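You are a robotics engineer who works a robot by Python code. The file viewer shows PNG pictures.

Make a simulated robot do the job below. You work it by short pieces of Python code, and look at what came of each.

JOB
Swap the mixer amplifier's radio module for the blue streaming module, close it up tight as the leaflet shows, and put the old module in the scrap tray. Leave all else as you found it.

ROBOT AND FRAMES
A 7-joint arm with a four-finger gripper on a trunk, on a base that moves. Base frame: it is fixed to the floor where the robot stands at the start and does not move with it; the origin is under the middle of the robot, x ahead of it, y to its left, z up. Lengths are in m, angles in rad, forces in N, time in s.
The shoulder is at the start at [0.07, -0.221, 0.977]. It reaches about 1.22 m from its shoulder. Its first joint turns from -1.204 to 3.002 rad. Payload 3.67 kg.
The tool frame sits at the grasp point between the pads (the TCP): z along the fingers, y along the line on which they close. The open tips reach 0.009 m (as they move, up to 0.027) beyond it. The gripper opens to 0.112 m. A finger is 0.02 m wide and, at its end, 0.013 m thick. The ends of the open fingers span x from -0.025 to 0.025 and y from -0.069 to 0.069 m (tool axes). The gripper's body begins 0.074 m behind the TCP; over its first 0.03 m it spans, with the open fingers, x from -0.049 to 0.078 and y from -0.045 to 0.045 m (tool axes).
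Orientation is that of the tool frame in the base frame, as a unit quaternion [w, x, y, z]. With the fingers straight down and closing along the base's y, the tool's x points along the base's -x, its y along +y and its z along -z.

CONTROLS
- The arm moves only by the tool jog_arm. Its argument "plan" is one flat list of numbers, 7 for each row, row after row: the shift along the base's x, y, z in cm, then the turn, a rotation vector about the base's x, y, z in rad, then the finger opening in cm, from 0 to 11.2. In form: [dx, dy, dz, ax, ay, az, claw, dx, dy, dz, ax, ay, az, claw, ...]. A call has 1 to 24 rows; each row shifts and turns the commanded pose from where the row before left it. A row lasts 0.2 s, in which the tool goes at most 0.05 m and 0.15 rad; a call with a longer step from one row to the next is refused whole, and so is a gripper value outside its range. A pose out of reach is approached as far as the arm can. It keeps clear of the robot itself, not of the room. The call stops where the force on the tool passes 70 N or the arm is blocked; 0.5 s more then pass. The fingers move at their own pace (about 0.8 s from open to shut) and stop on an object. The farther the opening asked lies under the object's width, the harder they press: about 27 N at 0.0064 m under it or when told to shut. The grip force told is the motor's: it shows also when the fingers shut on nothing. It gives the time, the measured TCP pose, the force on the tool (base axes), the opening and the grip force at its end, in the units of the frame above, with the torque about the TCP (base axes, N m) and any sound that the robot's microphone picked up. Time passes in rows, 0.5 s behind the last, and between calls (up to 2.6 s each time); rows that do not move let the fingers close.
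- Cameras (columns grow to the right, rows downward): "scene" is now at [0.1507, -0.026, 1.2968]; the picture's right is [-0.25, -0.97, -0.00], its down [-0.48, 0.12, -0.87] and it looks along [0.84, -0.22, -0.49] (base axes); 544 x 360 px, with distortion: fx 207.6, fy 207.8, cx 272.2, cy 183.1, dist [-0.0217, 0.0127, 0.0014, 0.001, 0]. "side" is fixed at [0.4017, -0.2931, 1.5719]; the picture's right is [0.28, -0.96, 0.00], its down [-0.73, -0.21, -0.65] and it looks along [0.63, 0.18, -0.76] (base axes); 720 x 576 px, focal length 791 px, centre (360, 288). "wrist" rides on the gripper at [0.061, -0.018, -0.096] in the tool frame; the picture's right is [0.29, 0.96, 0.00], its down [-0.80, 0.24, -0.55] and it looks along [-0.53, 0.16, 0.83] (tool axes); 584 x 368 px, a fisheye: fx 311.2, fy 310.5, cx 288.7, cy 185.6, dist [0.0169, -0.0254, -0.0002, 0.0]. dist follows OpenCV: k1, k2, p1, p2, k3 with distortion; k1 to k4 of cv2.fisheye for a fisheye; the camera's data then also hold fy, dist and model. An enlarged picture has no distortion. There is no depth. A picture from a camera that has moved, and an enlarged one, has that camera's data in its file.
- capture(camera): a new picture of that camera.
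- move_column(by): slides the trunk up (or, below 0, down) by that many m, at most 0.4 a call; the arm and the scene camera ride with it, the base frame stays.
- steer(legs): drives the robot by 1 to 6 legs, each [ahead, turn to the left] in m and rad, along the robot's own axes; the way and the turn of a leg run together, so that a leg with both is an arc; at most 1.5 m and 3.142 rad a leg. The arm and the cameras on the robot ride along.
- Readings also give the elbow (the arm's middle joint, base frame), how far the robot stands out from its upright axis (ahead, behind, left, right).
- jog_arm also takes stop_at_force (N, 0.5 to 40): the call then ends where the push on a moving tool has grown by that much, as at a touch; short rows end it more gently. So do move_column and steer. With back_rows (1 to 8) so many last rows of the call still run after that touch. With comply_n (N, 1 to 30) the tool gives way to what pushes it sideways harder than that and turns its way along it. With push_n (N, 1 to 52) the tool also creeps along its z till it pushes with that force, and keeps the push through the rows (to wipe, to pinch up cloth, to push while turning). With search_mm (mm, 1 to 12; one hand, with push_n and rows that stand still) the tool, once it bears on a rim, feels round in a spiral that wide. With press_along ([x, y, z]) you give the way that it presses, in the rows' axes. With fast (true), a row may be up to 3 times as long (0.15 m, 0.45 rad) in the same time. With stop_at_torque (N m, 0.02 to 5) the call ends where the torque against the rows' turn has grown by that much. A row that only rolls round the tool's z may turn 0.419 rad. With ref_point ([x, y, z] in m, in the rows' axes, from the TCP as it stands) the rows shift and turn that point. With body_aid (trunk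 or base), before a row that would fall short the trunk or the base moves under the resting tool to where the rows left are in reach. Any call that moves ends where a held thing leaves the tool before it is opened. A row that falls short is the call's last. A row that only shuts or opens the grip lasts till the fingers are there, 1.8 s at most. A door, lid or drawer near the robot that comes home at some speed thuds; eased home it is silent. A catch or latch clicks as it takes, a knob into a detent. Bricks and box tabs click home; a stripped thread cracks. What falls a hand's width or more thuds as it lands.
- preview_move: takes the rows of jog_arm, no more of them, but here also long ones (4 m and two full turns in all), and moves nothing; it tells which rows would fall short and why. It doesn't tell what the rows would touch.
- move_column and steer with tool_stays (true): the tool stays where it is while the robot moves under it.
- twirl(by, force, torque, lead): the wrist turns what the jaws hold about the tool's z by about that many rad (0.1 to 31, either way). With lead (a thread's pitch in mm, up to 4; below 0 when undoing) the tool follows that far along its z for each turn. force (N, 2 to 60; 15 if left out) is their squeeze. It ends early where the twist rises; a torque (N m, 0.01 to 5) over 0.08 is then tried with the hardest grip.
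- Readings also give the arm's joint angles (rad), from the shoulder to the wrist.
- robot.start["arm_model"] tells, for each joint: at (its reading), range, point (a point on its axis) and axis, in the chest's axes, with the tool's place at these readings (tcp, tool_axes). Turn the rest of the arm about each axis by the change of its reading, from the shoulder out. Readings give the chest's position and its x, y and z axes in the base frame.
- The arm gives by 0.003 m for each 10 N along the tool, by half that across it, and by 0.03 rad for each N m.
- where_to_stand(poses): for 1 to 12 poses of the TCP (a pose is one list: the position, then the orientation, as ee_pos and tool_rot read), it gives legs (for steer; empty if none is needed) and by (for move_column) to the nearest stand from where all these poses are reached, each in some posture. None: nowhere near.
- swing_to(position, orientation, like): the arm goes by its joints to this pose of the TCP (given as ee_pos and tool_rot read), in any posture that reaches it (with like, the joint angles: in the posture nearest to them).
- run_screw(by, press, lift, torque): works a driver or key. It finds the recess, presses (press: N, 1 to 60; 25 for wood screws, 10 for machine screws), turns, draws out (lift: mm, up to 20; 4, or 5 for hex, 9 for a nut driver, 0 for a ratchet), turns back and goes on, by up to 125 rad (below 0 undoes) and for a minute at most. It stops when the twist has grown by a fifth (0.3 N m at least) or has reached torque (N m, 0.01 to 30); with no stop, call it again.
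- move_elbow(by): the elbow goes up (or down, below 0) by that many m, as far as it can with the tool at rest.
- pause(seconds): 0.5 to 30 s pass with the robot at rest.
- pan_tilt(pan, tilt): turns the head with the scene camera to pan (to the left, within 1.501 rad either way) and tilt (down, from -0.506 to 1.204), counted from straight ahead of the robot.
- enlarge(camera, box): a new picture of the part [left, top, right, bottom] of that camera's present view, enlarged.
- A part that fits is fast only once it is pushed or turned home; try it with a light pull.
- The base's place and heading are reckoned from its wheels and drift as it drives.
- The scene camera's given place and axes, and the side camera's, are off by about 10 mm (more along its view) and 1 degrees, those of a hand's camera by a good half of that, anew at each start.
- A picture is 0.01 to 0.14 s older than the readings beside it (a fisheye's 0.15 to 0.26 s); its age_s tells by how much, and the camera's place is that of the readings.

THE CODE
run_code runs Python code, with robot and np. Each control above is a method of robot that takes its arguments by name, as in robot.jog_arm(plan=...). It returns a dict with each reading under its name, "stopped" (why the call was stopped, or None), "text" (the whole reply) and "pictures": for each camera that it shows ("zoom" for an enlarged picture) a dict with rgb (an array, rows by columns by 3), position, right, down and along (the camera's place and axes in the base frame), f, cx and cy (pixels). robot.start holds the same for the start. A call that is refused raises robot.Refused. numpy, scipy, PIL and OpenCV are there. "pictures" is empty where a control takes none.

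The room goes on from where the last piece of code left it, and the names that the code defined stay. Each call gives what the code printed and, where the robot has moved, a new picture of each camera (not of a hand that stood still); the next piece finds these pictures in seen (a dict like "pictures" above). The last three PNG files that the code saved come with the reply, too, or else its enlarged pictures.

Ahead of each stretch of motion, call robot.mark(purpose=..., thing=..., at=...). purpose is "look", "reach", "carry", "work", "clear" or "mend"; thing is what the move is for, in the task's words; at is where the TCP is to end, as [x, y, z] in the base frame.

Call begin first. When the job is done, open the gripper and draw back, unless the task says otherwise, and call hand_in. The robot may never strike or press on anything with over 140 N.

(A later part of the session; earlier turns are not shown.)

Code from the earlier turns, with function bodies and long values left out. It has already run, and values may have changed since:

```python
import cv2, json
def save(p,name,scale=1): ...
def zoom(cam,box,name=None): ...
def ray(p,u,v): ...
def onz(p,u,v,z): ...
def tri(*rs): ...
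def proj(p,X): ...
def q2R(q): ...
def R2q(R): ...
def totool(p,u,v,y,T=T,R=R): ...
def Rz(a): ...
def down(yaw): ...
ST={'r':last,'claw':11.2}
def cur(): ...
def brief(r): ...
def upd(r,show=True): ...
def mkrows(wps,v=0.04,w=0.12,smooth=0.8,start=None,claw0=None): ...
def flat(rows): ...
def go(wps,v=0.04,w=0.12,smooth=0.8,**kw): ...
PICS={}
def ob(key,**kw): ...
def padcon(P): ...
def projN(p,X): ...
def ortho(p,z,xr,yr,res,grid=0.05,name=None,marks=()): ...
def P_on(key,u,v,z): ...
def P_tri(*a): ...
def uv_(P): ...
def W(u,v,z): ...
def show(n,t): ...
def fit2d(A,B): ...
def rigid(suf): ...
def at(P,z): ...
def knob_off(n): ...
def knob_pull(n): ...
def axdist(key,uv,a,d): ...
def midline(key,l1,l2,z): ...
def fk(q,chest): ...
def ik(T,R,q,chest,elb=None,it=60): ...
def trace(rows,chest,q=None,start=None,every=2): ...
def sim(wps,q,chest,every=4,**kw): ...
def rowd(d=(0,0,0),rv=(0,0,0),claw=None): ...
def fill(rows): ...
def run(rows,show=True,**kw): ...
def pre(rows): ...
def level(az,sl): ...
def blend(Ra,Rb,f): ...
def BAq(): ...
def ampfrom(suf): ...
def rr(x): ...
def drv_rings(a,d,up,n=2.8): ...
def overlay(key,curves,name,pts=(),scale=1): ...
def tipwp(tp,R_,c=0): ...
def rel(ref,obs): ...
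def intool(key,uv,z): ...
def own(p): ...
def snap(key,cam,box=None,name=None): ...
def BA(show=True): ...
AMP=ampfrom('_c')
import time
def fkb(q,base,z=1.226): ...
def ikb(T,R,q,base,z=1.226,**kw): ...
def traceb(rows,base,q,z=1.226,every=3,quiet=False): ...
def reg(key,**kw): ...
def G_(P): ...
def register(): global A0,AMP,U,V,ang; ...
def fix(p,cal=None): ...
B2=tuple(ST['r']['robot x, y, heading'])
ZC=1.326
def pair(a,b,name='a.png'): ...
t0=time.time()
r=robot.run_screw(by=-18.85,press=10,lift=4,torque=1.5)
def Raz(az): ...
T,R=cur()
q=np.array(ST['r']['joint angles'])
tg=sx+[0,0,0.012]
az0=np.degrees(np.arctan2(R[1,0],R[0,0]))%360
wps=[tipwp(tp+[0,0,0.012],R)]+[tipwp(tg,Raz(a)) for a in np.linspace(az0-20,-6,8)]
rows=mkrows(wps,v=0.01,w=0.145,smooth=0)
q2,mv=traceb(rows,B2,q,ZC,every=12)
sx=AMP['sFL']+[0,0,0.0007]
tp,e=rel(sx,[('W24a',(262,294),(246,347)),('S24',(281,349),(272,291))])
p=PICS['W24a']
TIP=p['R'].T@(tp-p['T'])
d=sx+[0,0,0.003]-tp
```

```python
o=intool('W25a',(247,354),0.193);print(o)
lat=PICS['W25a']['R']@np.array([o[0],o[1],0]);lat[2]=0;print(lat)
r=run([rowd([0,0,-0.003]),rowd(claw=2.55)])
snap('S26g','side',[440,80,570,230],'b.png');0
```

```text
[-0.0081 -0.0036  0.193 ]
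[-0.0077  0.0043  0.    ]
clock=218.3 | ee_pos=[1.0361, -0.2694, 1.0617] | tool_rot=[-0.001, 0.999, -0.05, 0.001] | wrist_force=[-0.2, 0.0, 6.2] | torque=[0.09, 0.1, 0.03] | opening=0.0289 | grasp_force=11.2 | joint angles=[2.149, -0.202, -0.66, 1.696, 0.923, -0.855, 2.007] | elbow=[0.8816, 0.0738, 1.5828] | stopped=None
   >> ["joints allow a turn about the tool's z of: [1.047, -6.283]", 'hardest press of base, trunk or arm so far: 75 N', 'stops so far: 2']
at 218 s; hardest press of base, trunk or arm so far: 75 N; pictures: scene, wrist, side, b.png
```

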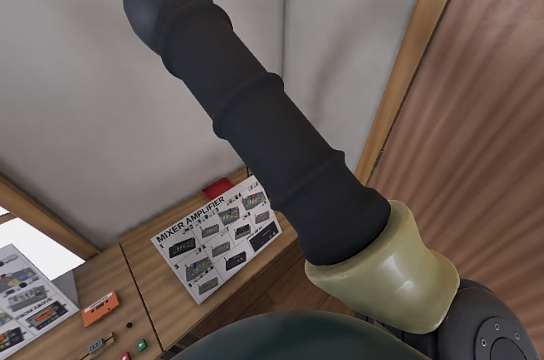

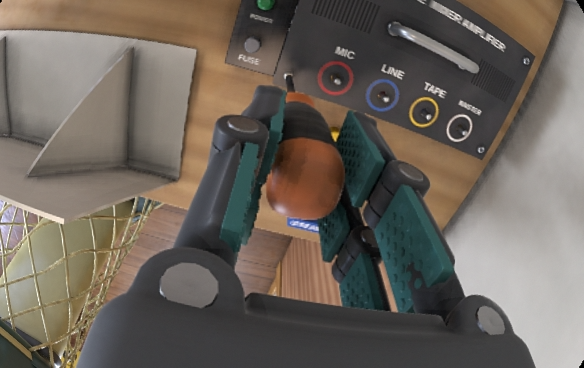

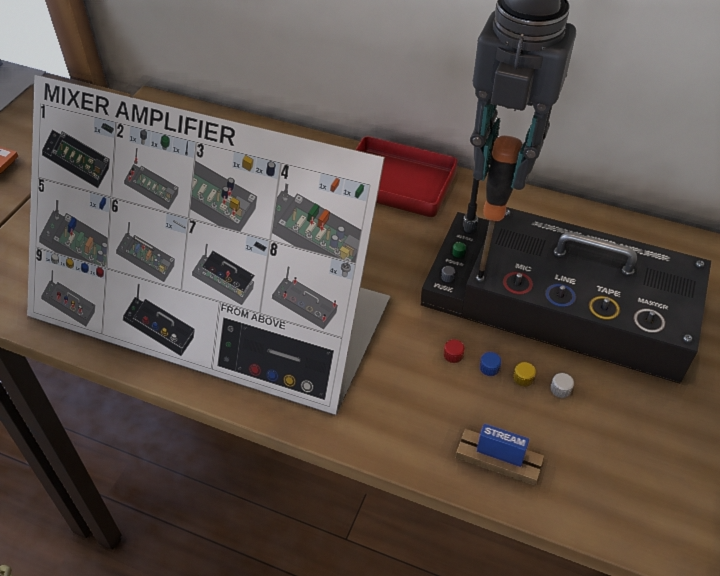

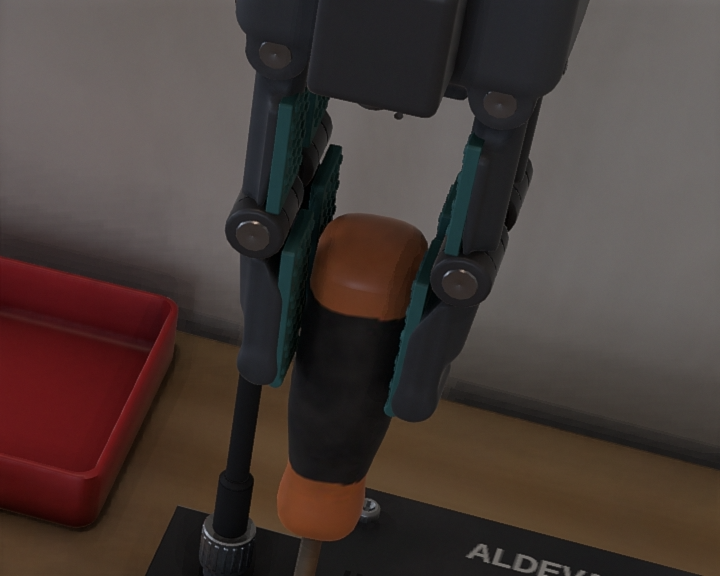

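```python
r=run([rowd([0,0,-0.002])]*2+[rowd(lat/6+[0,0,-0.003])]*6,stop_at_force=36)
snap('S27g','side',[440,80,570,230],'b.png');snap('S27','side',[455,245,520,297]);snap('W27a','wrist',[265,40,325,100]);pair('W27a','S27')
```

```text
clock=221.0 | ee_pos=[1.0294, -0.2636, 1.0455] | tool_rot=[0.001, 0.999, -0.049, 0.002] | wrist_force=[0.7, -0.2, 18.2] | torque=[0.02, -0.05, -0.02] | opening=0.0281 | grasp_force=10.7 | joint angles=[2.142, -0.199, -0.639, 1.721, 0.939, -0.815, 1.988] | elbow=[0.8834, 0.0759, 1.5803] | stopped=None
   >> ["joints allow a turn about the tool's z of: [1.047, -6.283]", 'hardest press of base, trunk or arm so far: 75 N', 'stops so far: 2']
at 221 s; hardest press of base, trunk or arm so far: 75 N; pictures: scene, wrist, side, b.png, a.png
```

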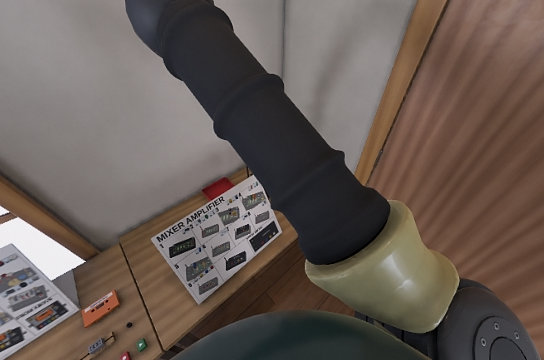

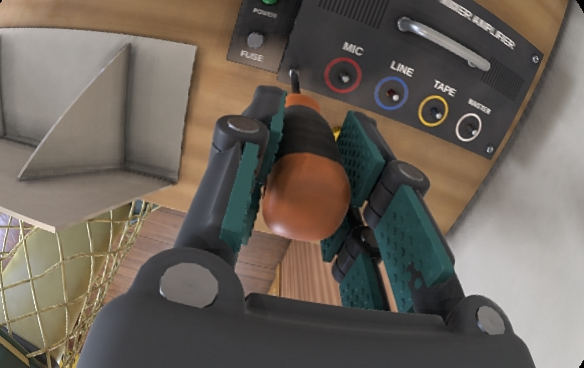

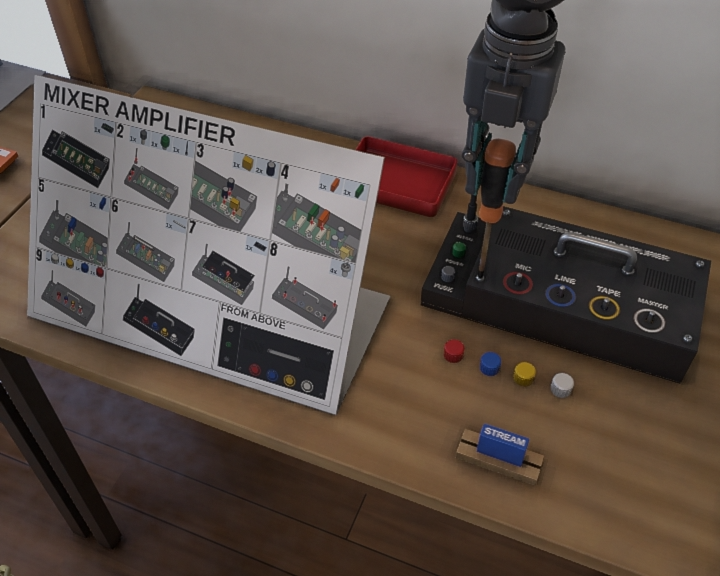

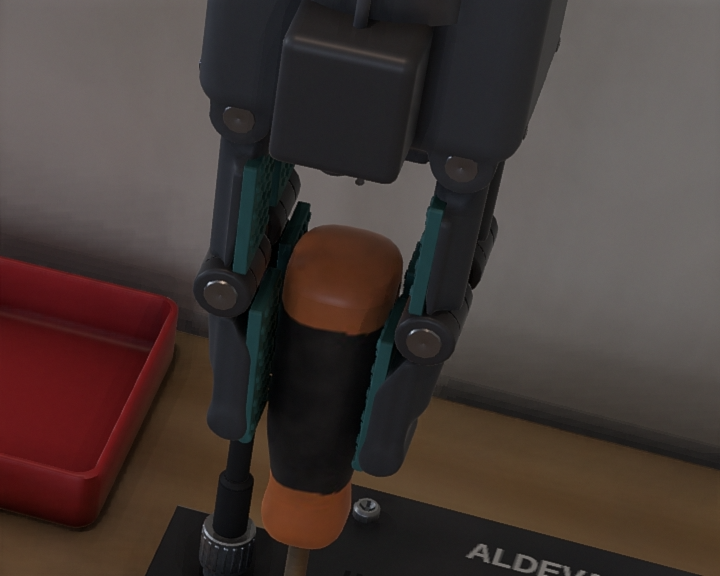

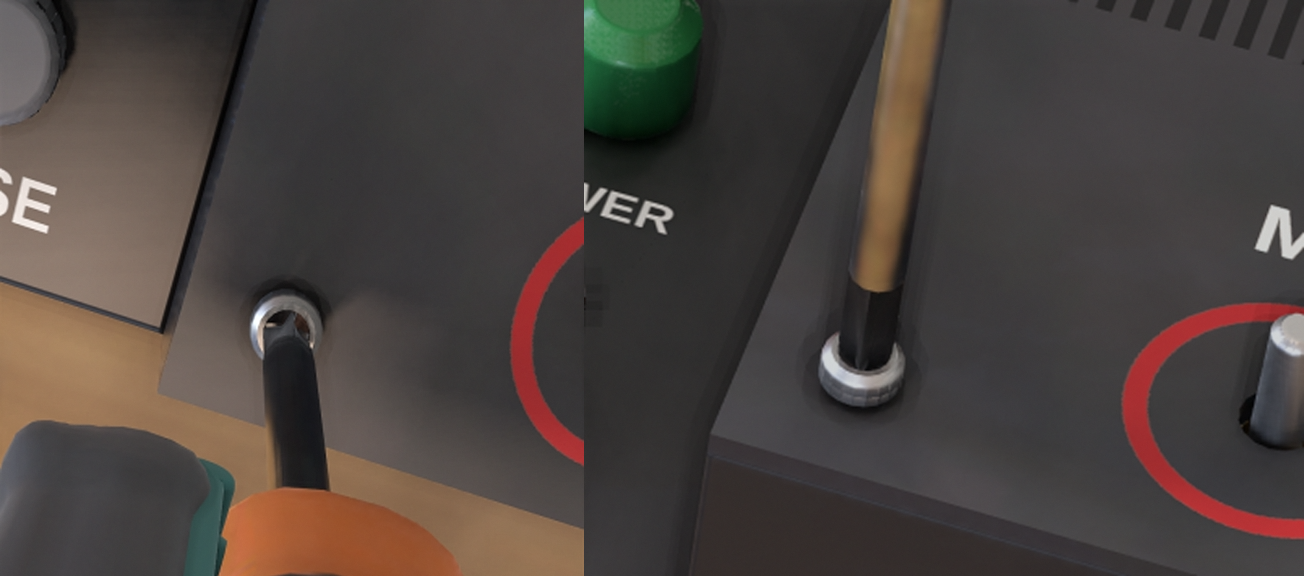

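```python
o=intool('W27a',(286,332),0.177);print(o)
lat=PICS['W27a']['R']@np.array([o[0],o[1],0]);lat[2]=0;print(lat)
r=run([rowd(lat/2+[0,0,-0.002])]*2+[rowd([0,0,0.003],claw=0),rowd()])
snap('W28a','wrist',[265,40,325,100]);snap('S28','side',[455,245,520,297]);pair('W28a','S28')
pre([rowd(rv=(0,0,2*np.pi/20))]*20)
```

```text
[-0.0004 -0.0008  0.177 ]
[-0.0004  0.0008  0.    ]
clock=221.9 | ee_pos=[1.0262, -0.2625, 1.0444] | tool_rot=[0.0, 0.999, -0.049, 0.002] | wrist_force=[-0.2, -0.6, 16.2] | torque=[-0.06, -0.04, 0.01] | opening=0.0275 | grasp_force=26.2 | joint angles=[2.142, -0.195, -0.637, 1.723, 0.941, -0.812, 1.984] | elbow=[0.8867, 0.0724, 1.5788] | stopped=None
   >> ["joints allow a turn about the tool's z of: [1.047, -6.283]", 'hardest press of base, trunk or arm so far: 75 N', 'stops so far: 2']
every row is in reach
at 222 s; hardest press of base, trunk or arm so far: 75 N; pictures: scene, wrist, side, a.png
```

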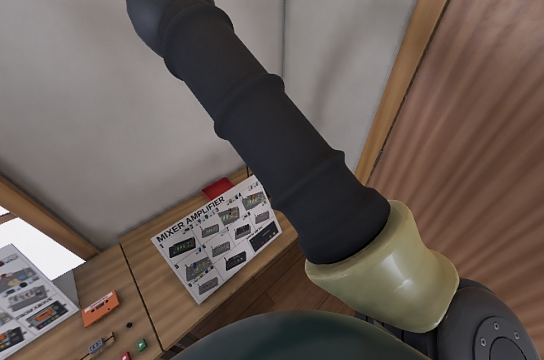

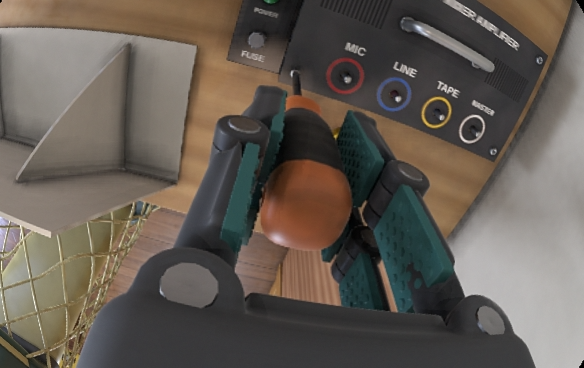

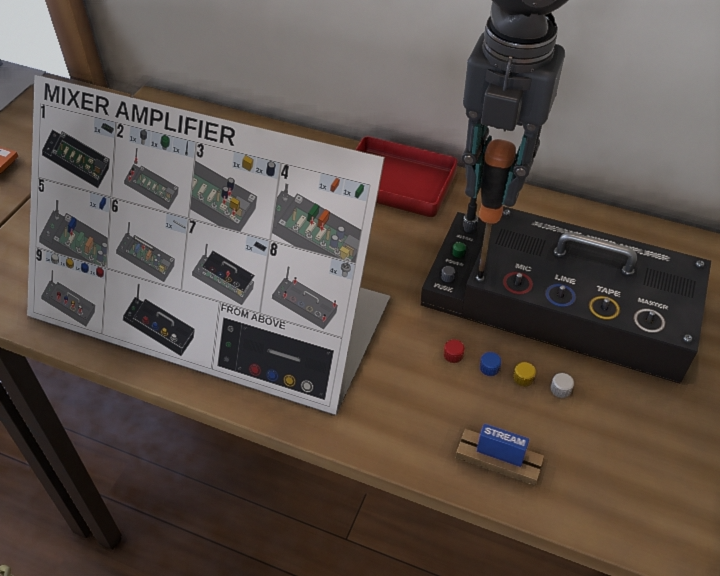

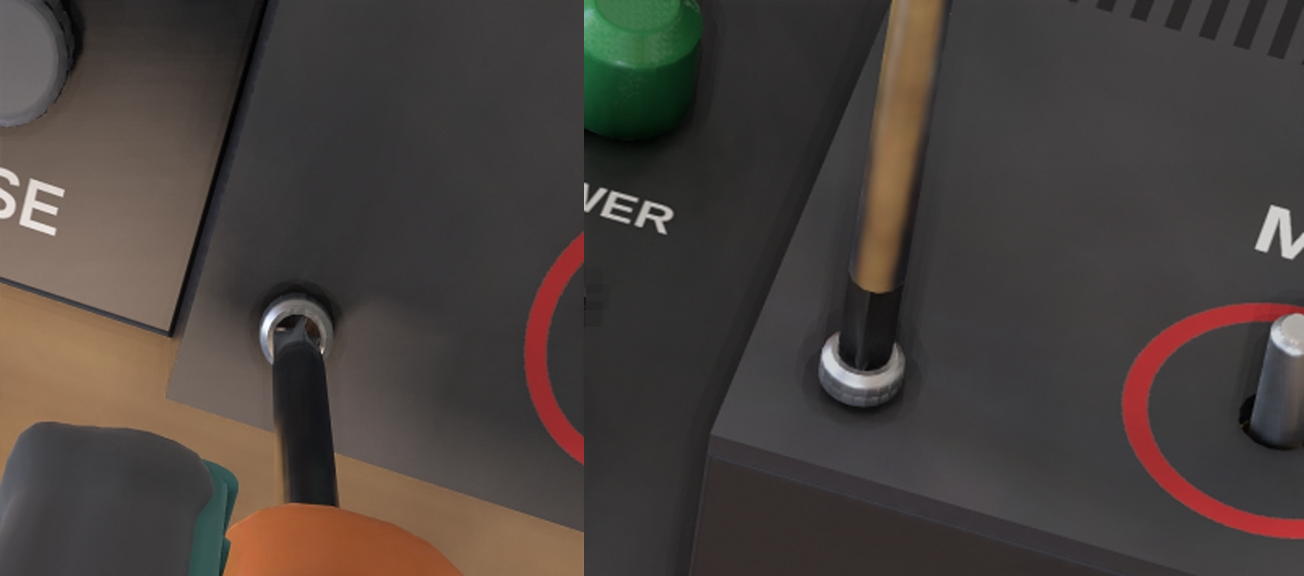

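```python
print(intool('W28a',(296,335),0.175))
q=np.array(ST['r']['joint angles']);q2,mv=traceb([rowd(rv=(0,0,np.pi/11),claw=0)]*22,B2,q,ZC,every=7);print(mv)
robot.mark(purpose='work',thing='front left screw: undo',at=list(cur()[0]))
r=run([rowd(rv=(0,0,np.pi/11))]*11,push_n=10);print(uv_(r['elbow']))
snap('W29a','wrist',[265,40,325,100]);snap('S29','side',[455,245,520,297]);pair('W29a','S29')
```

```text
[0.     0.0003 0.175 ]
1 [ 2.17 -0.16 -0.59  1.72  0.88 -0.78  1.74] elb uvz [-0.18  0.35  1.59] wr [0.   0.05 1.27] [] 0.0
8 [ 2.3   0.14 -0.28  1.72  0.2  -0.6   0.23] elb uvz [-0.24  0.22  1.64] wr [0.   0.05 1.27] [] 0.0
15 [ 2.35  0.47  0.03  1.72 -0.59 -0.66 -1.15] elb uvz [-0.31  0.07  1.63] wr [0.   0.05 1.27] [] 0.0
22 [ 2.27  0.78  0.37  1.72 -1.08 -0.91 -2.84] elb uvz [-0.38 -0.04  1.55] wr [0.   0.05 1.27] [] 0.0
-0.04156767803528555
clock=224.8 | ee_pos=[1.0275, -0.2642, 1.0448] | tool_rot=[0.002, 0.051, 0.999, -0.002] | wrist_force=[0.8, -1.0, 9.8] | torque=[-0.23, 0.09, 0.0] | opening=0.0275 | grasp_force=25.7 | joint angles=[2.34, 0.291, -0.136, 1.724, -0.19, -0.583, -0.311] | elbow=[0.7598, -0.1351, 1.6427] | stopped=None
   >> ["joints allow a turn about the tool's z of: [4.189, -3.316]", 'hardest press of base, trunk or arm so far: 75 N', 'stops so far: 2']
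[-0.2787  0.1487  1.6427]
at 225 s; hardest press of base, trunk or arm so far: 75 N; pictures: scene, wrist, side, a.png
```

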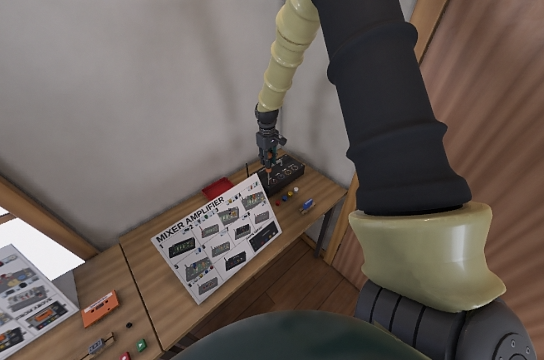

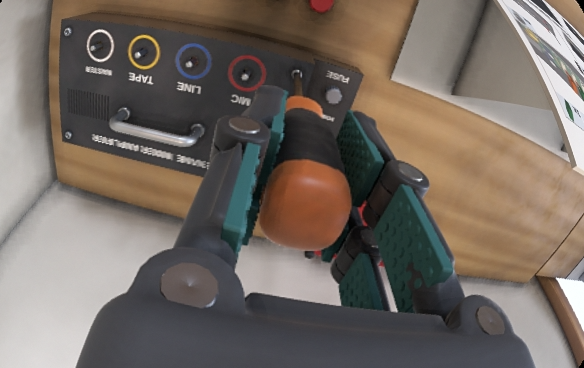

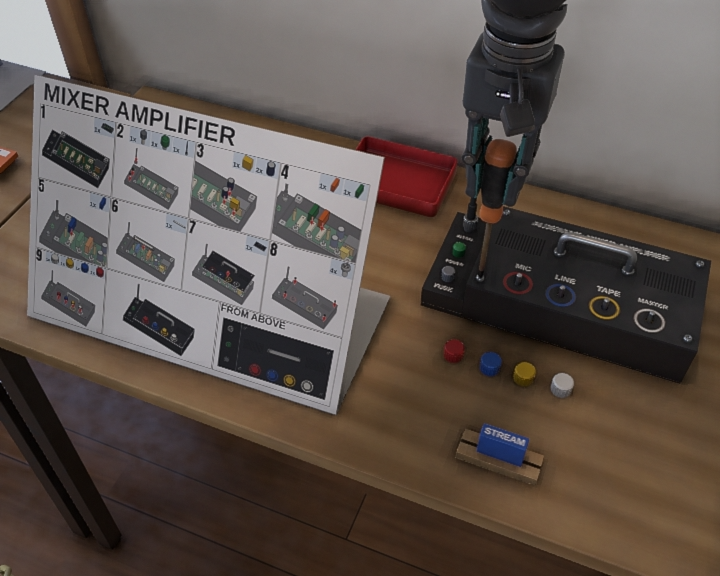

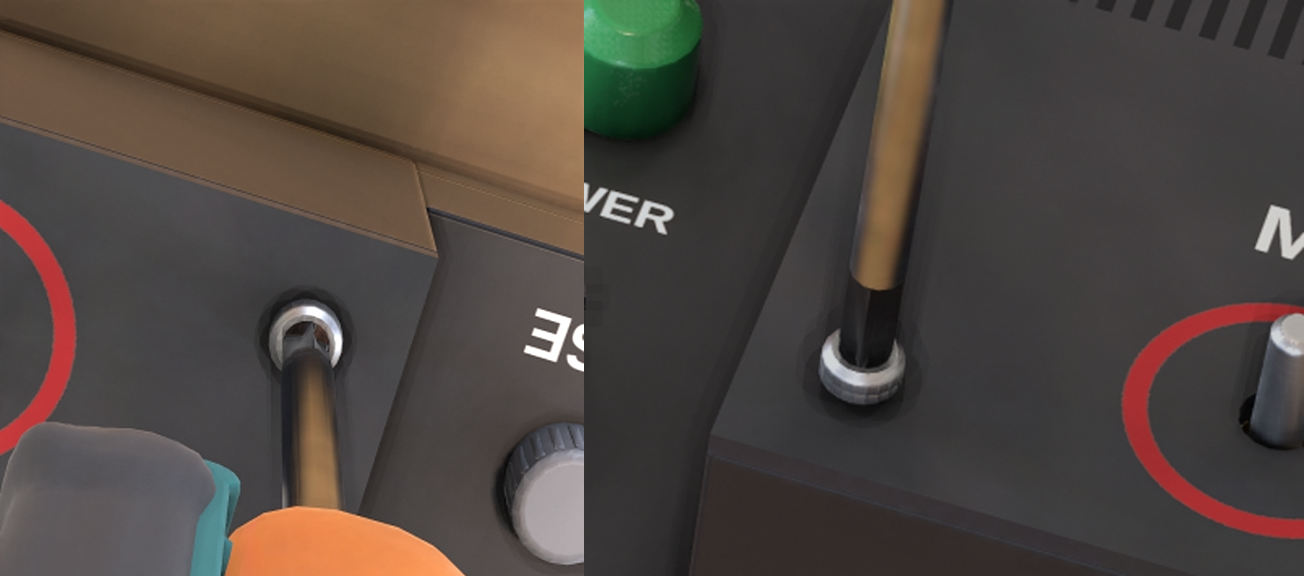

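```python
r=run([rowd(rv=(0,0,np.pi/11))]*11,push_n=10);print(uv_(r['elbow']))
snap('W30a','wrist',[265,40,325,100]);snap('S30','side',[455,245,520,297]);pair('W30a','S30')
def gray(k): return cv2.cvtColor(PICS[k]['rgb'],cv2.COLOR_RGB2GRAY).astype(np.float32)
def shift(k0,k1,box,srch=90):
    x0,y0,x1,y1=box;t=gray(k0)[y0:y1,x0:x1];g=gray(k1)
    X0,Y0=max(x0-srch//2,0),max(y0-srch,0);m=cv2.matchTemplate(g[Y0:y1+20,X0:x1+srch//2],t,cv2.TM_CCOEFF_NORMED)
    m=cv2.resize(m,None,fx=5,fy=5,interpolation=cv2.INTER_CUBIC);_,v,_,(j,i)=cv2.minMaxLoc(m)
    return round((j+0.5)/5-0.5+X0-x0,1),round((i+0.5)/5-0.5+Y0-y0,1),round(v,2)
for k in ['S21','S23','S28','S29','S30']: print(k,shift('S21',k,(232,374,322,412)))
print(projN(PICS['S21'],sx+[0,0,0.001])-projN(PICS['S21'],sx))
```

```text
clock=227.8 | ee_pos=[1.0285, -0.2627, 1.0451] | tool_rot=[0.004, 0.999, -0.053, -0.001] | wrist_force=[0.6, -0.3, 9.1] | torque=[-0.21, -0.11, 0.01] | opening=0.0275 | grasp_force=25.7 | joint angles=[2.278, 0.768, 0.361, 1.724, -1.079, -0.908, -2.827] | elbow=[0.64, -0.3071, 1.5477] | stopped=None
   >> ["joints allow a turn about the tool's z of: [6.283, -0.175]", 'hardest press of base, trunk or arm so far: 75 N', 'stops so far: 2']
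[-0.3769 -0.0365  1.5477]
S21 (0.2, 0.2, 1.0)
S23 (0.4, -2.6, 0.99)
S28 (0.8, -1.6, 0.97)
S29 (1.6, -3.6, 0.96)
S30 (1.6, -6.4, 0.97)
[ 1.0365 -6.116 ]
at 228 s; hardest press of base, trunk or arm so far: 75 N; pictures: scene, wrist, side, a.png
```

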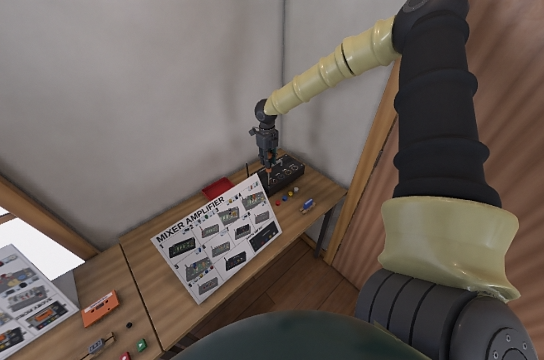

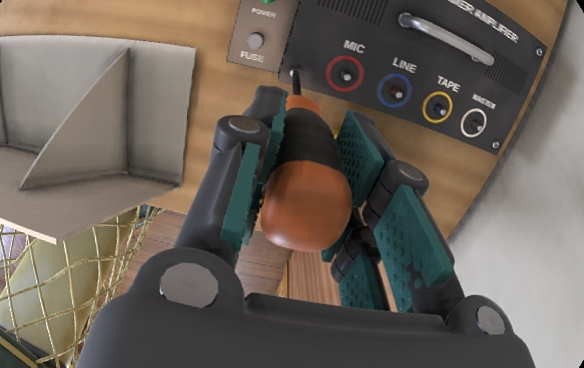

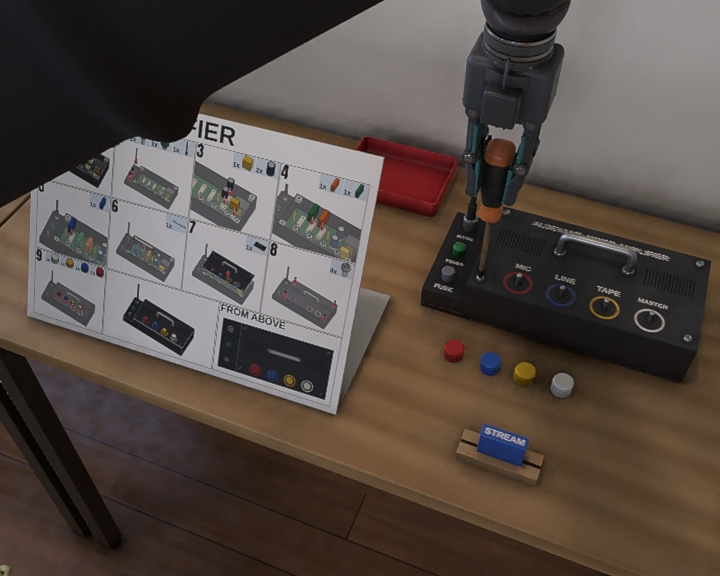

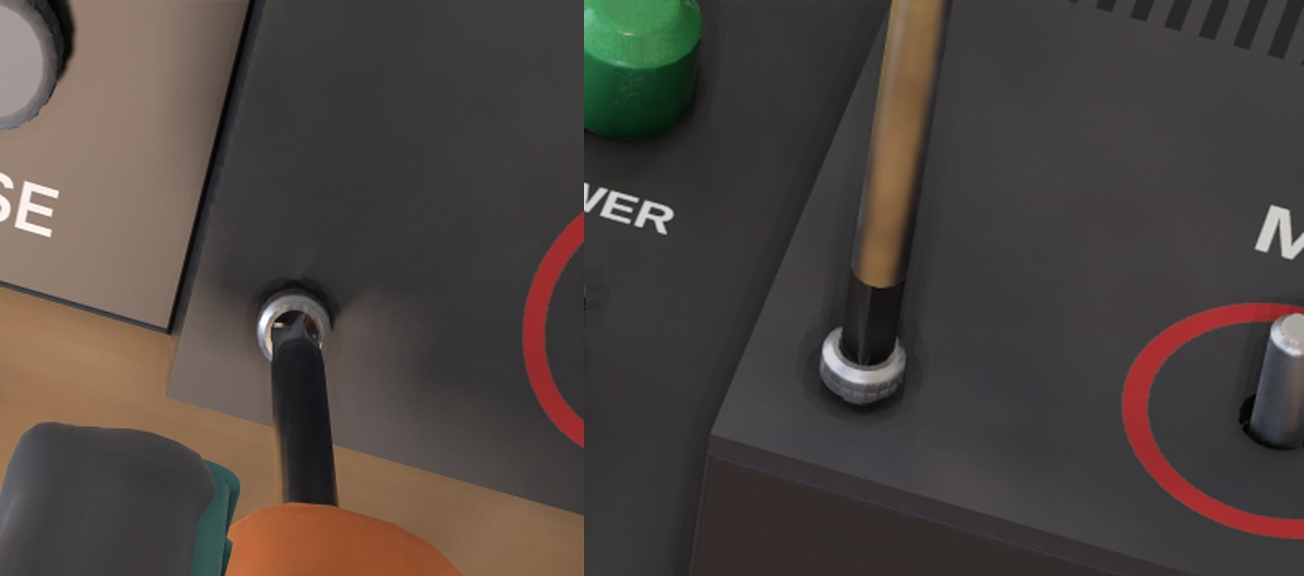

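```python
def back(sign=-1,n=16,lift=0.008,d=(0,0,0),total=2*np.pi,show=True):
    return run([rowd([0,0,lift*0.75]),rowd(np.array(d)+[0,0,lift*0.25])]+[rowd(rv=(0,0,sign*total/n))]*n,show=show)
r=back()
snap('W31a','wrist',[265,40,325,100]);snap('S31','side',[455,245,520,297]);pair('W31a','S31');print(shift('S21','S31',(232,374,322,412)))
```

```text
clock=231.9 | ee_pos=[1.0284, -0.2628, 1.0478] | tool_rot=[-0.001, 0.999, -0.05, -0.002] | wrist_force=[0.4, 0.3, -0.5] | torque=[0.0, -0.01, 0.0] | opening=0.0275 | grasp_force=25.5 | joint angles=[2.143, -0.204, -0.644, 1.721, 0.934, -0.827, 1.997] | elbow=[0.8839, 0.0756, 1.5821] | stopped=None
   >> ["joints allow a turn about the tool's z of: [1.047, -6.283]", 'hardest press of base, trunk or arm so far: 75 N', 'stops so far: 2']
(1.2, -6.8, 0.99)
at 232 s; hardest press of base, trunk or arm so far: 75 N; pictures: scene, wrist, side, a.png
```

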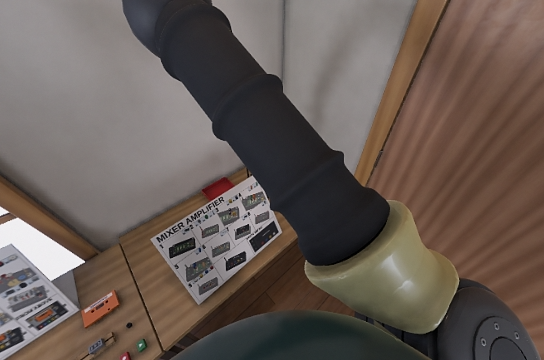

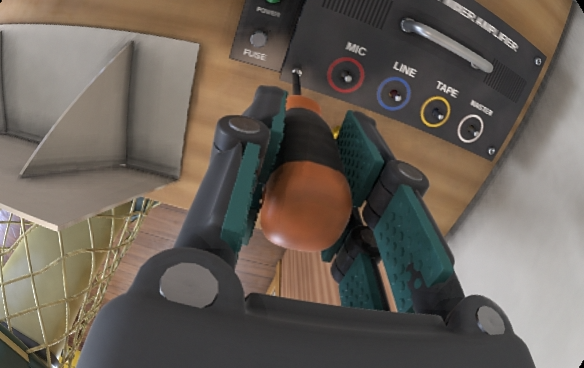

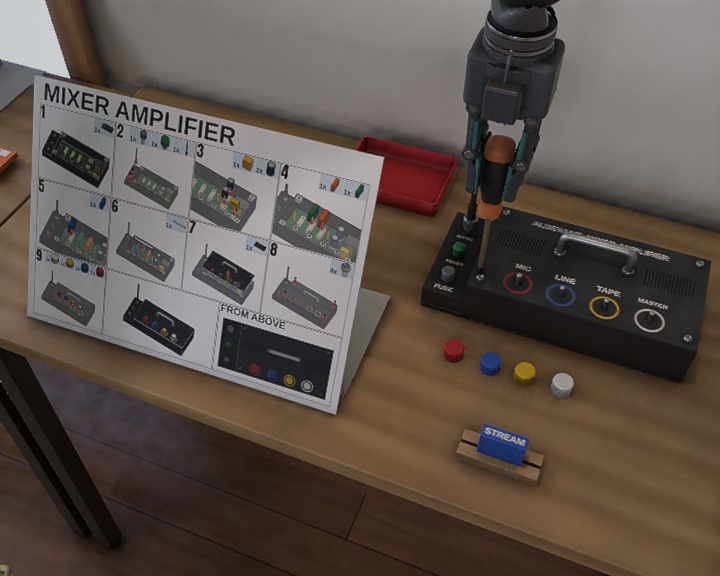

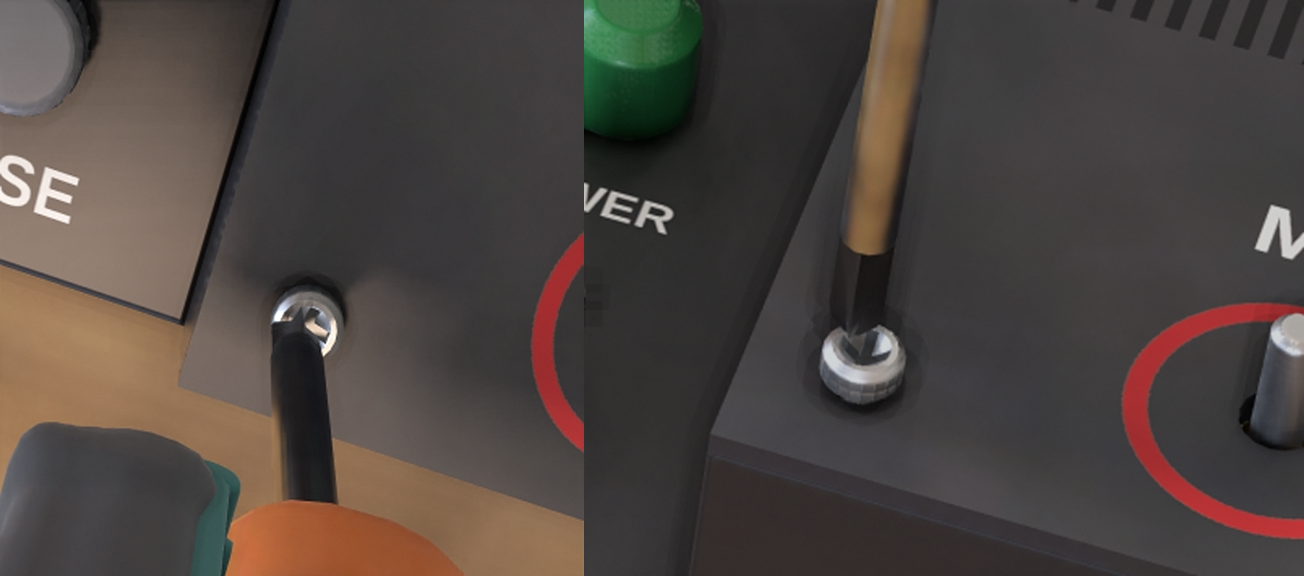

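```python
from scipy.ndimage import map_coordinates,gaussian_filter
WBOX=[265,40,325,100]
def head(key,c0=(296,328),rng=60,rs=(34,35,36,37,38,39)):
    g=gaussian_filter(np.log(gray(key)+25),1.2)
    a=np.radians(np.arange(150,391,6));best=(-9,)
    xs=np.arange(c0[0]-rng,c0[0]+rng+1,1.);ys=np.arange(c0[1]-rng,c0[1]+rng+1,1.);X,Y=np.meshgrid(xs,ys)
    for r_ in rs:
        S=0
        for t in a:
            c,s=np.cos(t),np.sin(t)
            S=S+np.clip(map_coordinates(g,[Y+(r_-2.5)*s,X+(r_-2.5)*c],order=1)-map_coordinates(g,[Y+(r_+2.5)*s,X+(r_+2.5)*c],order=1),-0.5,0.5)
        i=np.unravel_index(S.argmax(),S.shape)
        if S[i]/len(a)>best[0]: best=(S[i]/len(a),X[i],Y[i],r_)
    return best
def collar(key):
    im=PICS[key]['rgb'].astype(int);m=(im[...,0]-im[...,2]>55)&(im[...,0]>1.45*im[...,1])
    m[:440]=False;m[:,:225]=False;m[:,470:]=False
    xs=np.arange(255,400);top=np.array([np.argmax(m[:,x]) for x in xs],float);ok=top>440
    c=np.polyfit(xs[ok],top[ok],2);x0=-c[1]/2/c[0];return round(x0,1),round(np.polyval(c,x0),1)
for k in ['W27a','W28a','W29a','W30a','W31a']: print(k,head(k),collar(k))
```

```text
W27a (np.float32(0.44446248), np.float64(284.0), np.float64(328.0), 35) (np.float64(292.4), np.float64(488.5))
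W28a (np.float32(0.45051807), np.float64(294.0), np.float64(332.0), 36) (np.float64(300.9), np.float64(504.3))
W29a (np.float32(0.49914593), np.float64(306.0), np.float64(341.0), 38) (np.float64(306.9), np.float64(507.5))
W30a (np.float32(0.435781), np.float64(292.0), np.float64(329.0), 36) (np.float64(299.5), np.float64(503.7))
W31a (np.float32(0.3911559), np.float64(307.0), np.float64(321.0), 34) (np.float64(298.7), np.float64(501.3))
at 232 s; hardest press of base, trunk or arm so far: 75 N; pictures: none, as the robot has not moved
```

```python
REF={'head':np.array([294.,332.]),'col':np.array([300.9,504.3]),'zt':0.175}
def aim(dz,key='Waim'):
    snap(key,'wrist',WBOX);sc_,x,y,r_=head(key);c=np.array(collar(key))
    tipuv=REF['head']+1.7*(c-REF['col'])
    h=intool(key,(x,y),REF['zt']+dz);t=intool(key,tipuv,REF['zt']);t0=intool(key,REF['head'],REF['zt'])
    Rp=PICS[key]['R'];d=Rp@np.array([h[0]-t[0],h[1]-t[1],0]);d[2]=0
    o=Rp@np.array([t[0]-t0[0],t[1]-t0[1],0]);o[2]=0
    return d,o,float(sc_),(x,y,r_)
def rise(k0,k1,box,P):
    s=shift(k0,k1,box);return -s[1]/-(projN(PICS[k0],P+[0,0,0.001])-projN(PICS[k0],P))[1],s
def stroke(sign=1,push=10,n=21,total=2*np.pi,**kw):
    return run([rowd([0,0,-0.003]),rowd(),rowd()]+[rowd(rv=(0,0,sign*total/n))]*n,push_n=push,show=False,**kw)
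def line(r): 
    ex=[l for l in r['text'].split('\n') if l.startswith(('heard','stopped','the forearm','the upper'))]
    return f"t={r['clock']} z={r['ee_pos'][2]} F={r['wrist_force']} M={r['torque']} op={r['opening']} j7={r['joint angles'][6]} elbv={uv_(r['elbow'])[1]:.2f} {ex}"
hl=1.1
for i in range(2):
    d,o,sc_,hh=aim(0.0053);print('aim',d,o,round(sc_,2),hh)
    assert sc_>0.25 and np.linalg.norm(d)<0.004
    if np.linalg.norm(d)>0.001: run([rowd(d)],show=False)
    r=stroke();print(line(r))
    snap('Sx','side',[455,245,520,297]);h,s=rise('S21','Sx',(232,374,322,412),sx);print('  rise',round(h,2),s)
    if h-hl<0.55 or r['stopped']: break
    hl=h;r=back(show=False);print(line(r))
snap('Wx','wrist',WBOX);snap('Sx','side',[455,245,520,297]);pair('Wx','Sx')
```

```text
aim [-0.0001 -0.0022  0.    ] [0.0005 0.0005 0.    ] 0.39 (np.float64(307.0), np.float64(321.0), 34)
t=238.4 z=1.045 F=[0.5, -0.2, 9.7] M=[-0.1, -0.2, -0.01] op=0.0275 j7=-2.841 elbv=-0.04 []
  rise 1.73 (2.2, -10.6, 0.91)
t=242.4 z=1.0496 F=[0.0, 1.0, -1.3] M=[-0.01, 0.02, 0.02] op=0.0275 j7=1.99 elbv=0.38 []
aim [ 0.0006 -0.0012  0.    ] [-0.0009  0.001   0.    ] 0.44 (np.float64(294.0), np.float64(324.0), 36)
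t=248.8 z=1.0453 F=[0.8, 2.1, 8.7] M=[0.23, -0.17, -0.02] op=0.0275 j7=-2.841 elbv=-0.04 []
  rise 1.7 (5.2, -10.4, 0.88)
at 249 s; hardest press of base, trunk or arm so far: 75 N; pictures: scene, wrist, side, a.png
```

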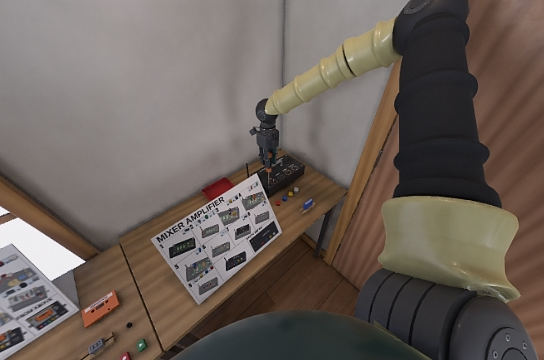

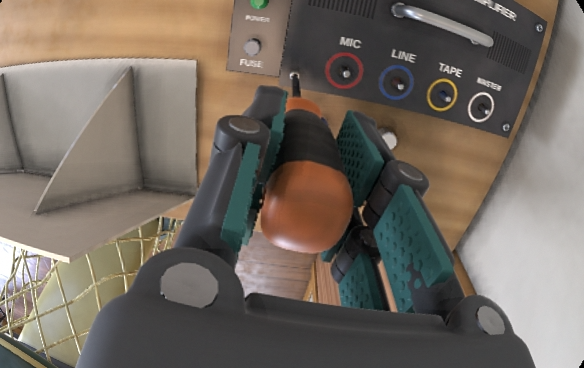

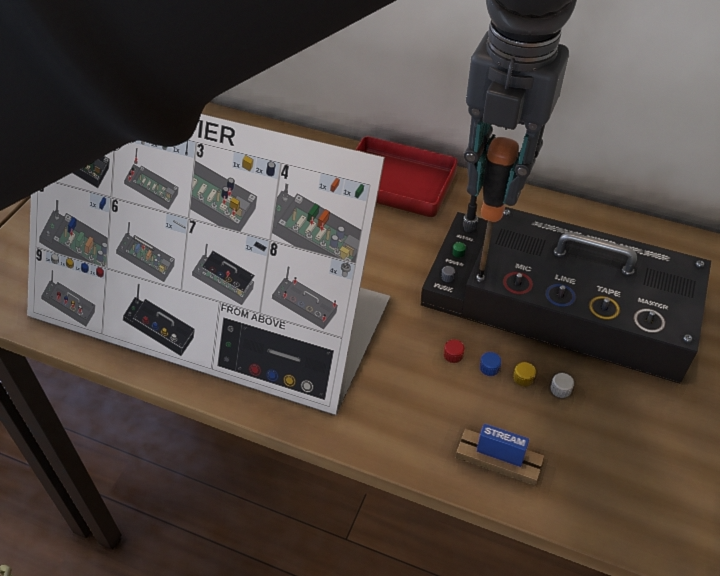

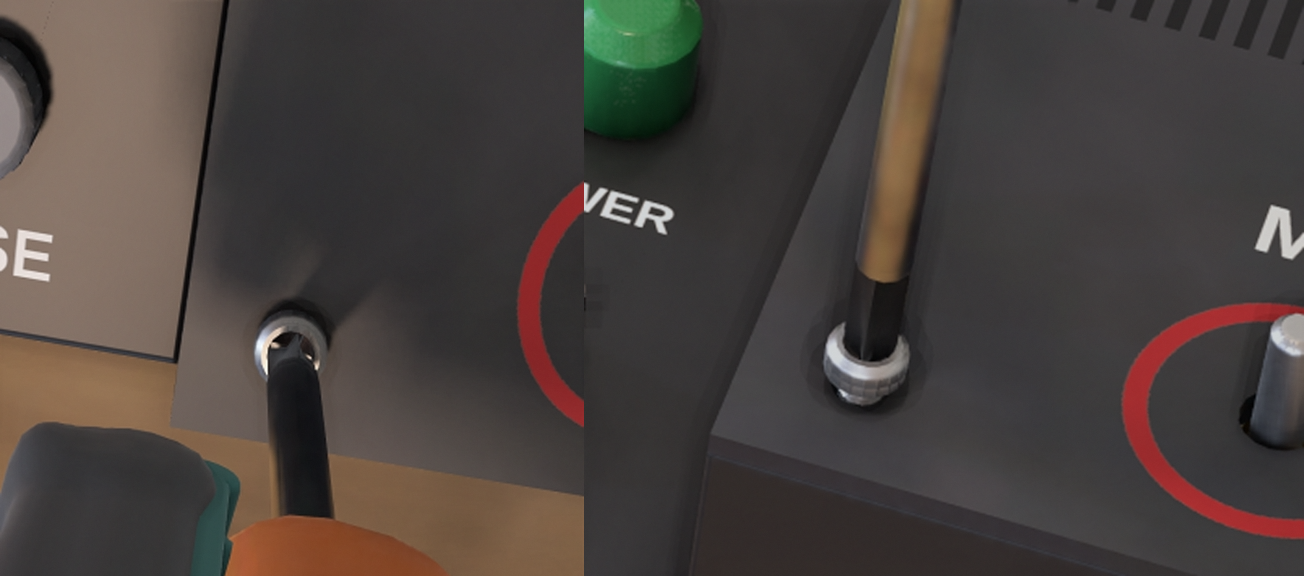

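```python
brief(ST['r'])
robot.mark(purpose='clear',thing='front left screw',at=list(cur()[0]+[0,0,0.006]))
r=run([rowd([0,0,0.004]),rowd([0,0,0.003]),rowd([0,0,0.002])])
snap('Wx','wrist',WBOX);snap('Sx','side',[455,245,520,297]);pair('Wx','Sx');print(rise('S21','Sx',(232,374,322,412),sx))
```

```text
clock=248.8 | ee_pos=[1.0299, -0.2653, 1.0453] | tool_rot=[-0.004, 0.999, -0.052, 0.002] | wrist_force=[0.8, 2.1, 8.7] | torque=[0.23, -0.17, -0.02] | opening=0.0275 | grasp_force=25.3 | joint angles=[2.272, 0.777, 0.367, 1.716, -1.07, -0.908, -2.841] | elbow=[0.6393, -0.3097, 1.5431] | stopped=None
   >> ["joints allow a turn about the tool's z of: [6.283, -0.175]", 'hardest press of base, trunk or arm so far: 75 N', 'stops so far: 2']
clock=249.7 | ee_pos=[1.0285, -0.265, 1.0494] | tool_rot=[0.0, 0.999, -0.053, -0.002] | wrist_force=[0.6, -0.5, -0.6] | torque=[0.02, 0.0, 0.0] | opening=0.0275 | grasp_force=26.1 | joint angles=[2.283, 0.773, 0.361, 1.717, -1.066, -0.922, -2.841] | elbow=[0.6398, -0.3105, 1.5522] | stopped=None
   >> ["joints allow a turn about the tool's z of: [6.283, -0.175]", 'hardest press of base, trunk or arm so far: 75 N', 'stops so far: 2']
(np.float64(1.8966599904830113), (1.6, -11.6, 0.91))
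at 250 s; hardest press of base, trunk or arm so far: 75 N; pictures: scene, wrist, side, a.png
```

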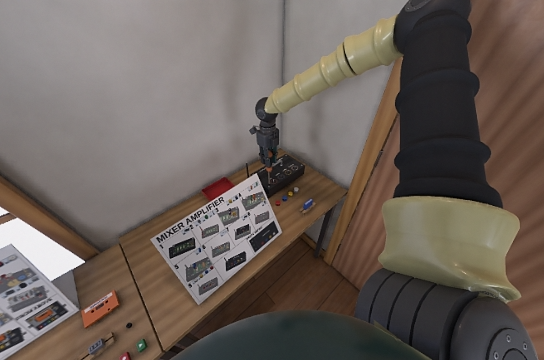

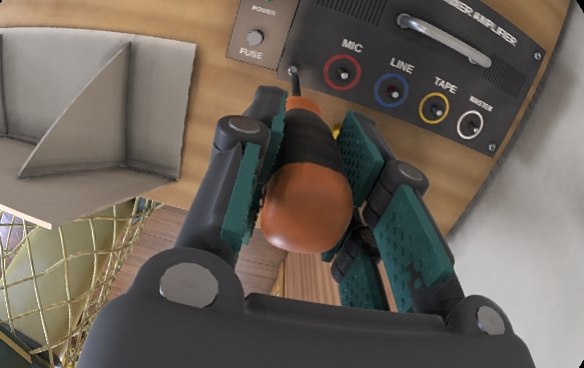

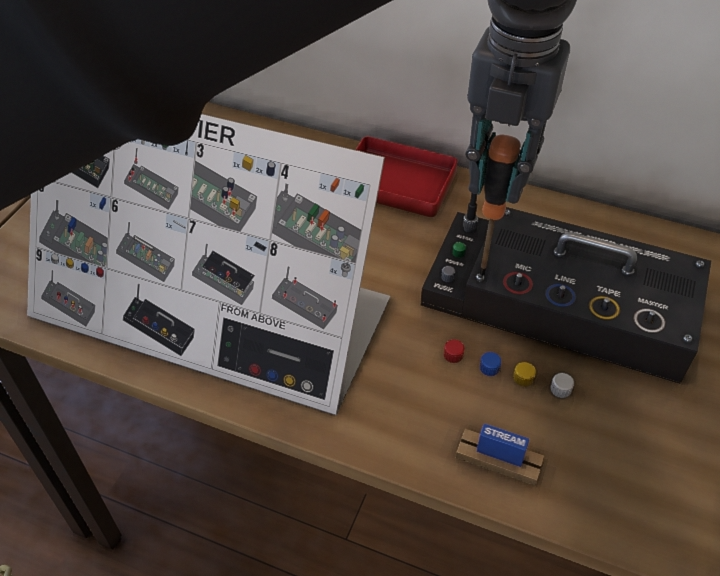

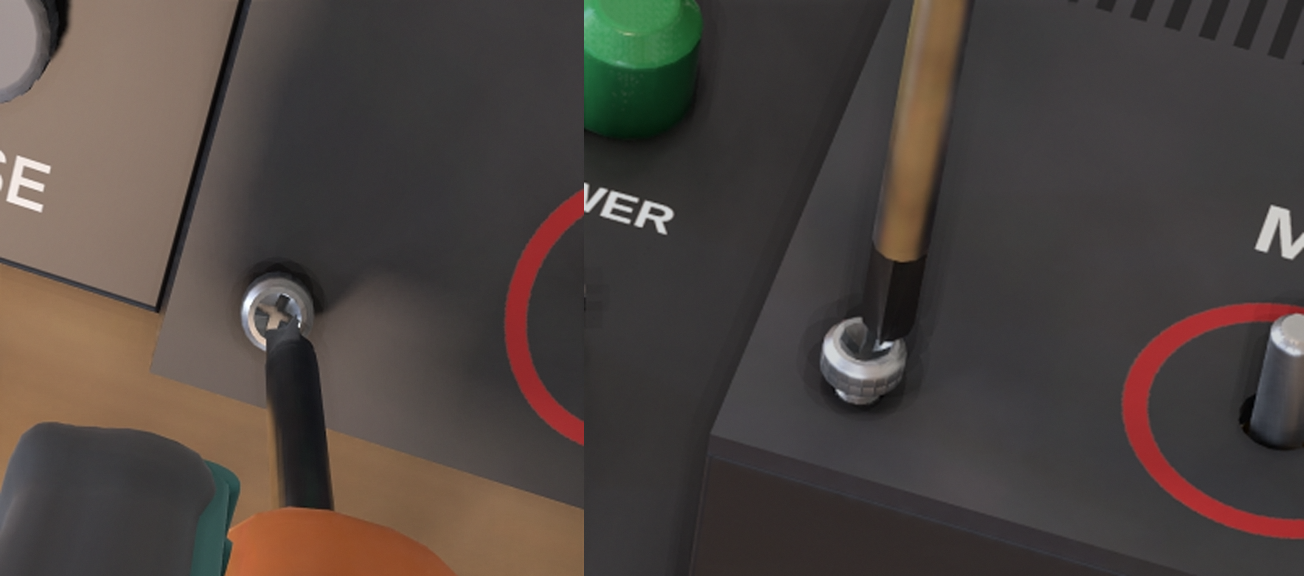

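```python
def azim(R): return np.degrees(np.arctan2(R[1,0],R[0,0]))
def transfer(P,droll,zc=0.018,zend=0.008,n=18,via=None):
    """tool axis to over P (head top), rolling by droll on the way"""
    T,R=cur();top=P[2]+REF['zt']+0.0025
    tgt=at(P,top+zend);s=np.linspace(0,1,n+1)
    e=np.clip((s-0.1)/0.75,0,1);e=e*e*(3-2*e)
    PS=T[None]+(tgt-T)[None]*e[:,None]
    if via is not None: PS=PS+np.array(via)[None]*np.sin(np.pi*e)[:,None]
    bump=np.minimum(np.clip(s/0.12,0,1),np.clip((1-s)/0.2,0,1))
    PS[:,2]=T[2]+(tgt[2]-T[2])*s+bump*(top+zc-min(T[2],tgt[2]))
    w=np.ones(n);w[0]=0.3;w[-1]=0.5;w/=w.sum()
    return [rowd(PS[i+1]-PS[i],(0,0,droll*w[i])) for i in range(n)],tgt
rows,tgt=transfer(AMP['sFR'],-2*np.pi)
q=np.array(ST['r']['joint angles']);q2,mv=traceb(fill(rows),B2,q,ZC,every=6);print(mv)
q3,mv=traceb([rowd(rv=(0,0,np.pi/11),claw=0)]*22,B2,q2,ZC,every=11);print(mv)
assert mv>-0.15
robot.mark(purpose='reach',thing='front right screw',at=list(tgt))
r=run(rows+[rowd()],fast=True)
SB={'sFR':[660,310,720,358],'sBR':[660,235,720,283],'sBL':[478,185,538,233],'sFL':[455,245,520,297]}
d,o,sc_,hh=aim(0.0105);print(d,o,sc_,hh);snap('SFR0','side',SB['sFR']);pair('Waim','SFR0')
```

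```text
1 [ 2.3   0.76  0.35  1.72 -1.04 -0.92 -2.74] elb uvz [-0.38 -0.04  1.56] wr [0.01 0.05 1.28] [] 0.0
7 [ 2.37  0.53 -0.05  1.61 -0.5  -0.74 -0.98] elb uvz [-0.34  0.05  1.62] wr [ 0.   -0.03  1.29] [] 0.0
13 [ 2.2   0.34 -0.47  1.35  0.26 -0.84  0.58] elb uvz [-0.25  0.11  1.59] wr [ 0.   -0.17  1.29] [] 0.0
18 [ 2.02  0.17 -0.76  1.29  0.75 -0.98  1.98] elb uvz [-0.19  0.18  1.52] wr [ 0.   -0.19  1.28] [] 0.0
-0.03523303156013504
1 [ 2.05  0.2  -0.72  1.3   0.68 -0.95  1.73] elb uvz [-0.19  0.16  1.53] wr [ 0.   -0.19  1.28] [] 0.0
12 [ 2.25  0.6  -0.16  1.3  -0.3  -0.85 -0.83] elb uvz [-0.33  0.01  1.57] wr [ 0.   -0.19  1.28] [] 0.0
22 [ 2.2   0.93  0.35  1.29 -0.96 -1.08 -3.33] elb uvz [-0.42 -0.09  1.49] wr [ 0.   -0.19  1.28] [7] 0.0
-0.08862493413356644
clock=253.9 | ee_pos=[0.999, -0.5078, 1.0544] | tool_rot=[0.0, 0.999, -0.051, 0.0] | wrist_force=[0.0, 0.4, -0.6] | torque=[0.02, 0.01, -0.02] | opening=0.0275 | grasp_force=25.2 | joint angles=[2.025, 0.178, -0.75, 1.295, 0.738, -0.969, 1.979] | elbow=[0.8518, -0.122, 1.5276] | stopped=None
   >> ["joints allow a turn about the tool's z of: [1.222, -5.934]", 'hardest press of base, trunk or arm so far: 75 N', 'stops so far: 2']
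[0.0033 0.0014 0.    ] [-0.0009  0.001   0.    ] 0.5 (np.float64(278.0), np.float64(288.0), 35)
at 254 s; hardest press of base, trunk or arm so far: 75 N; pictures: scene, wrist, side, a.png
```

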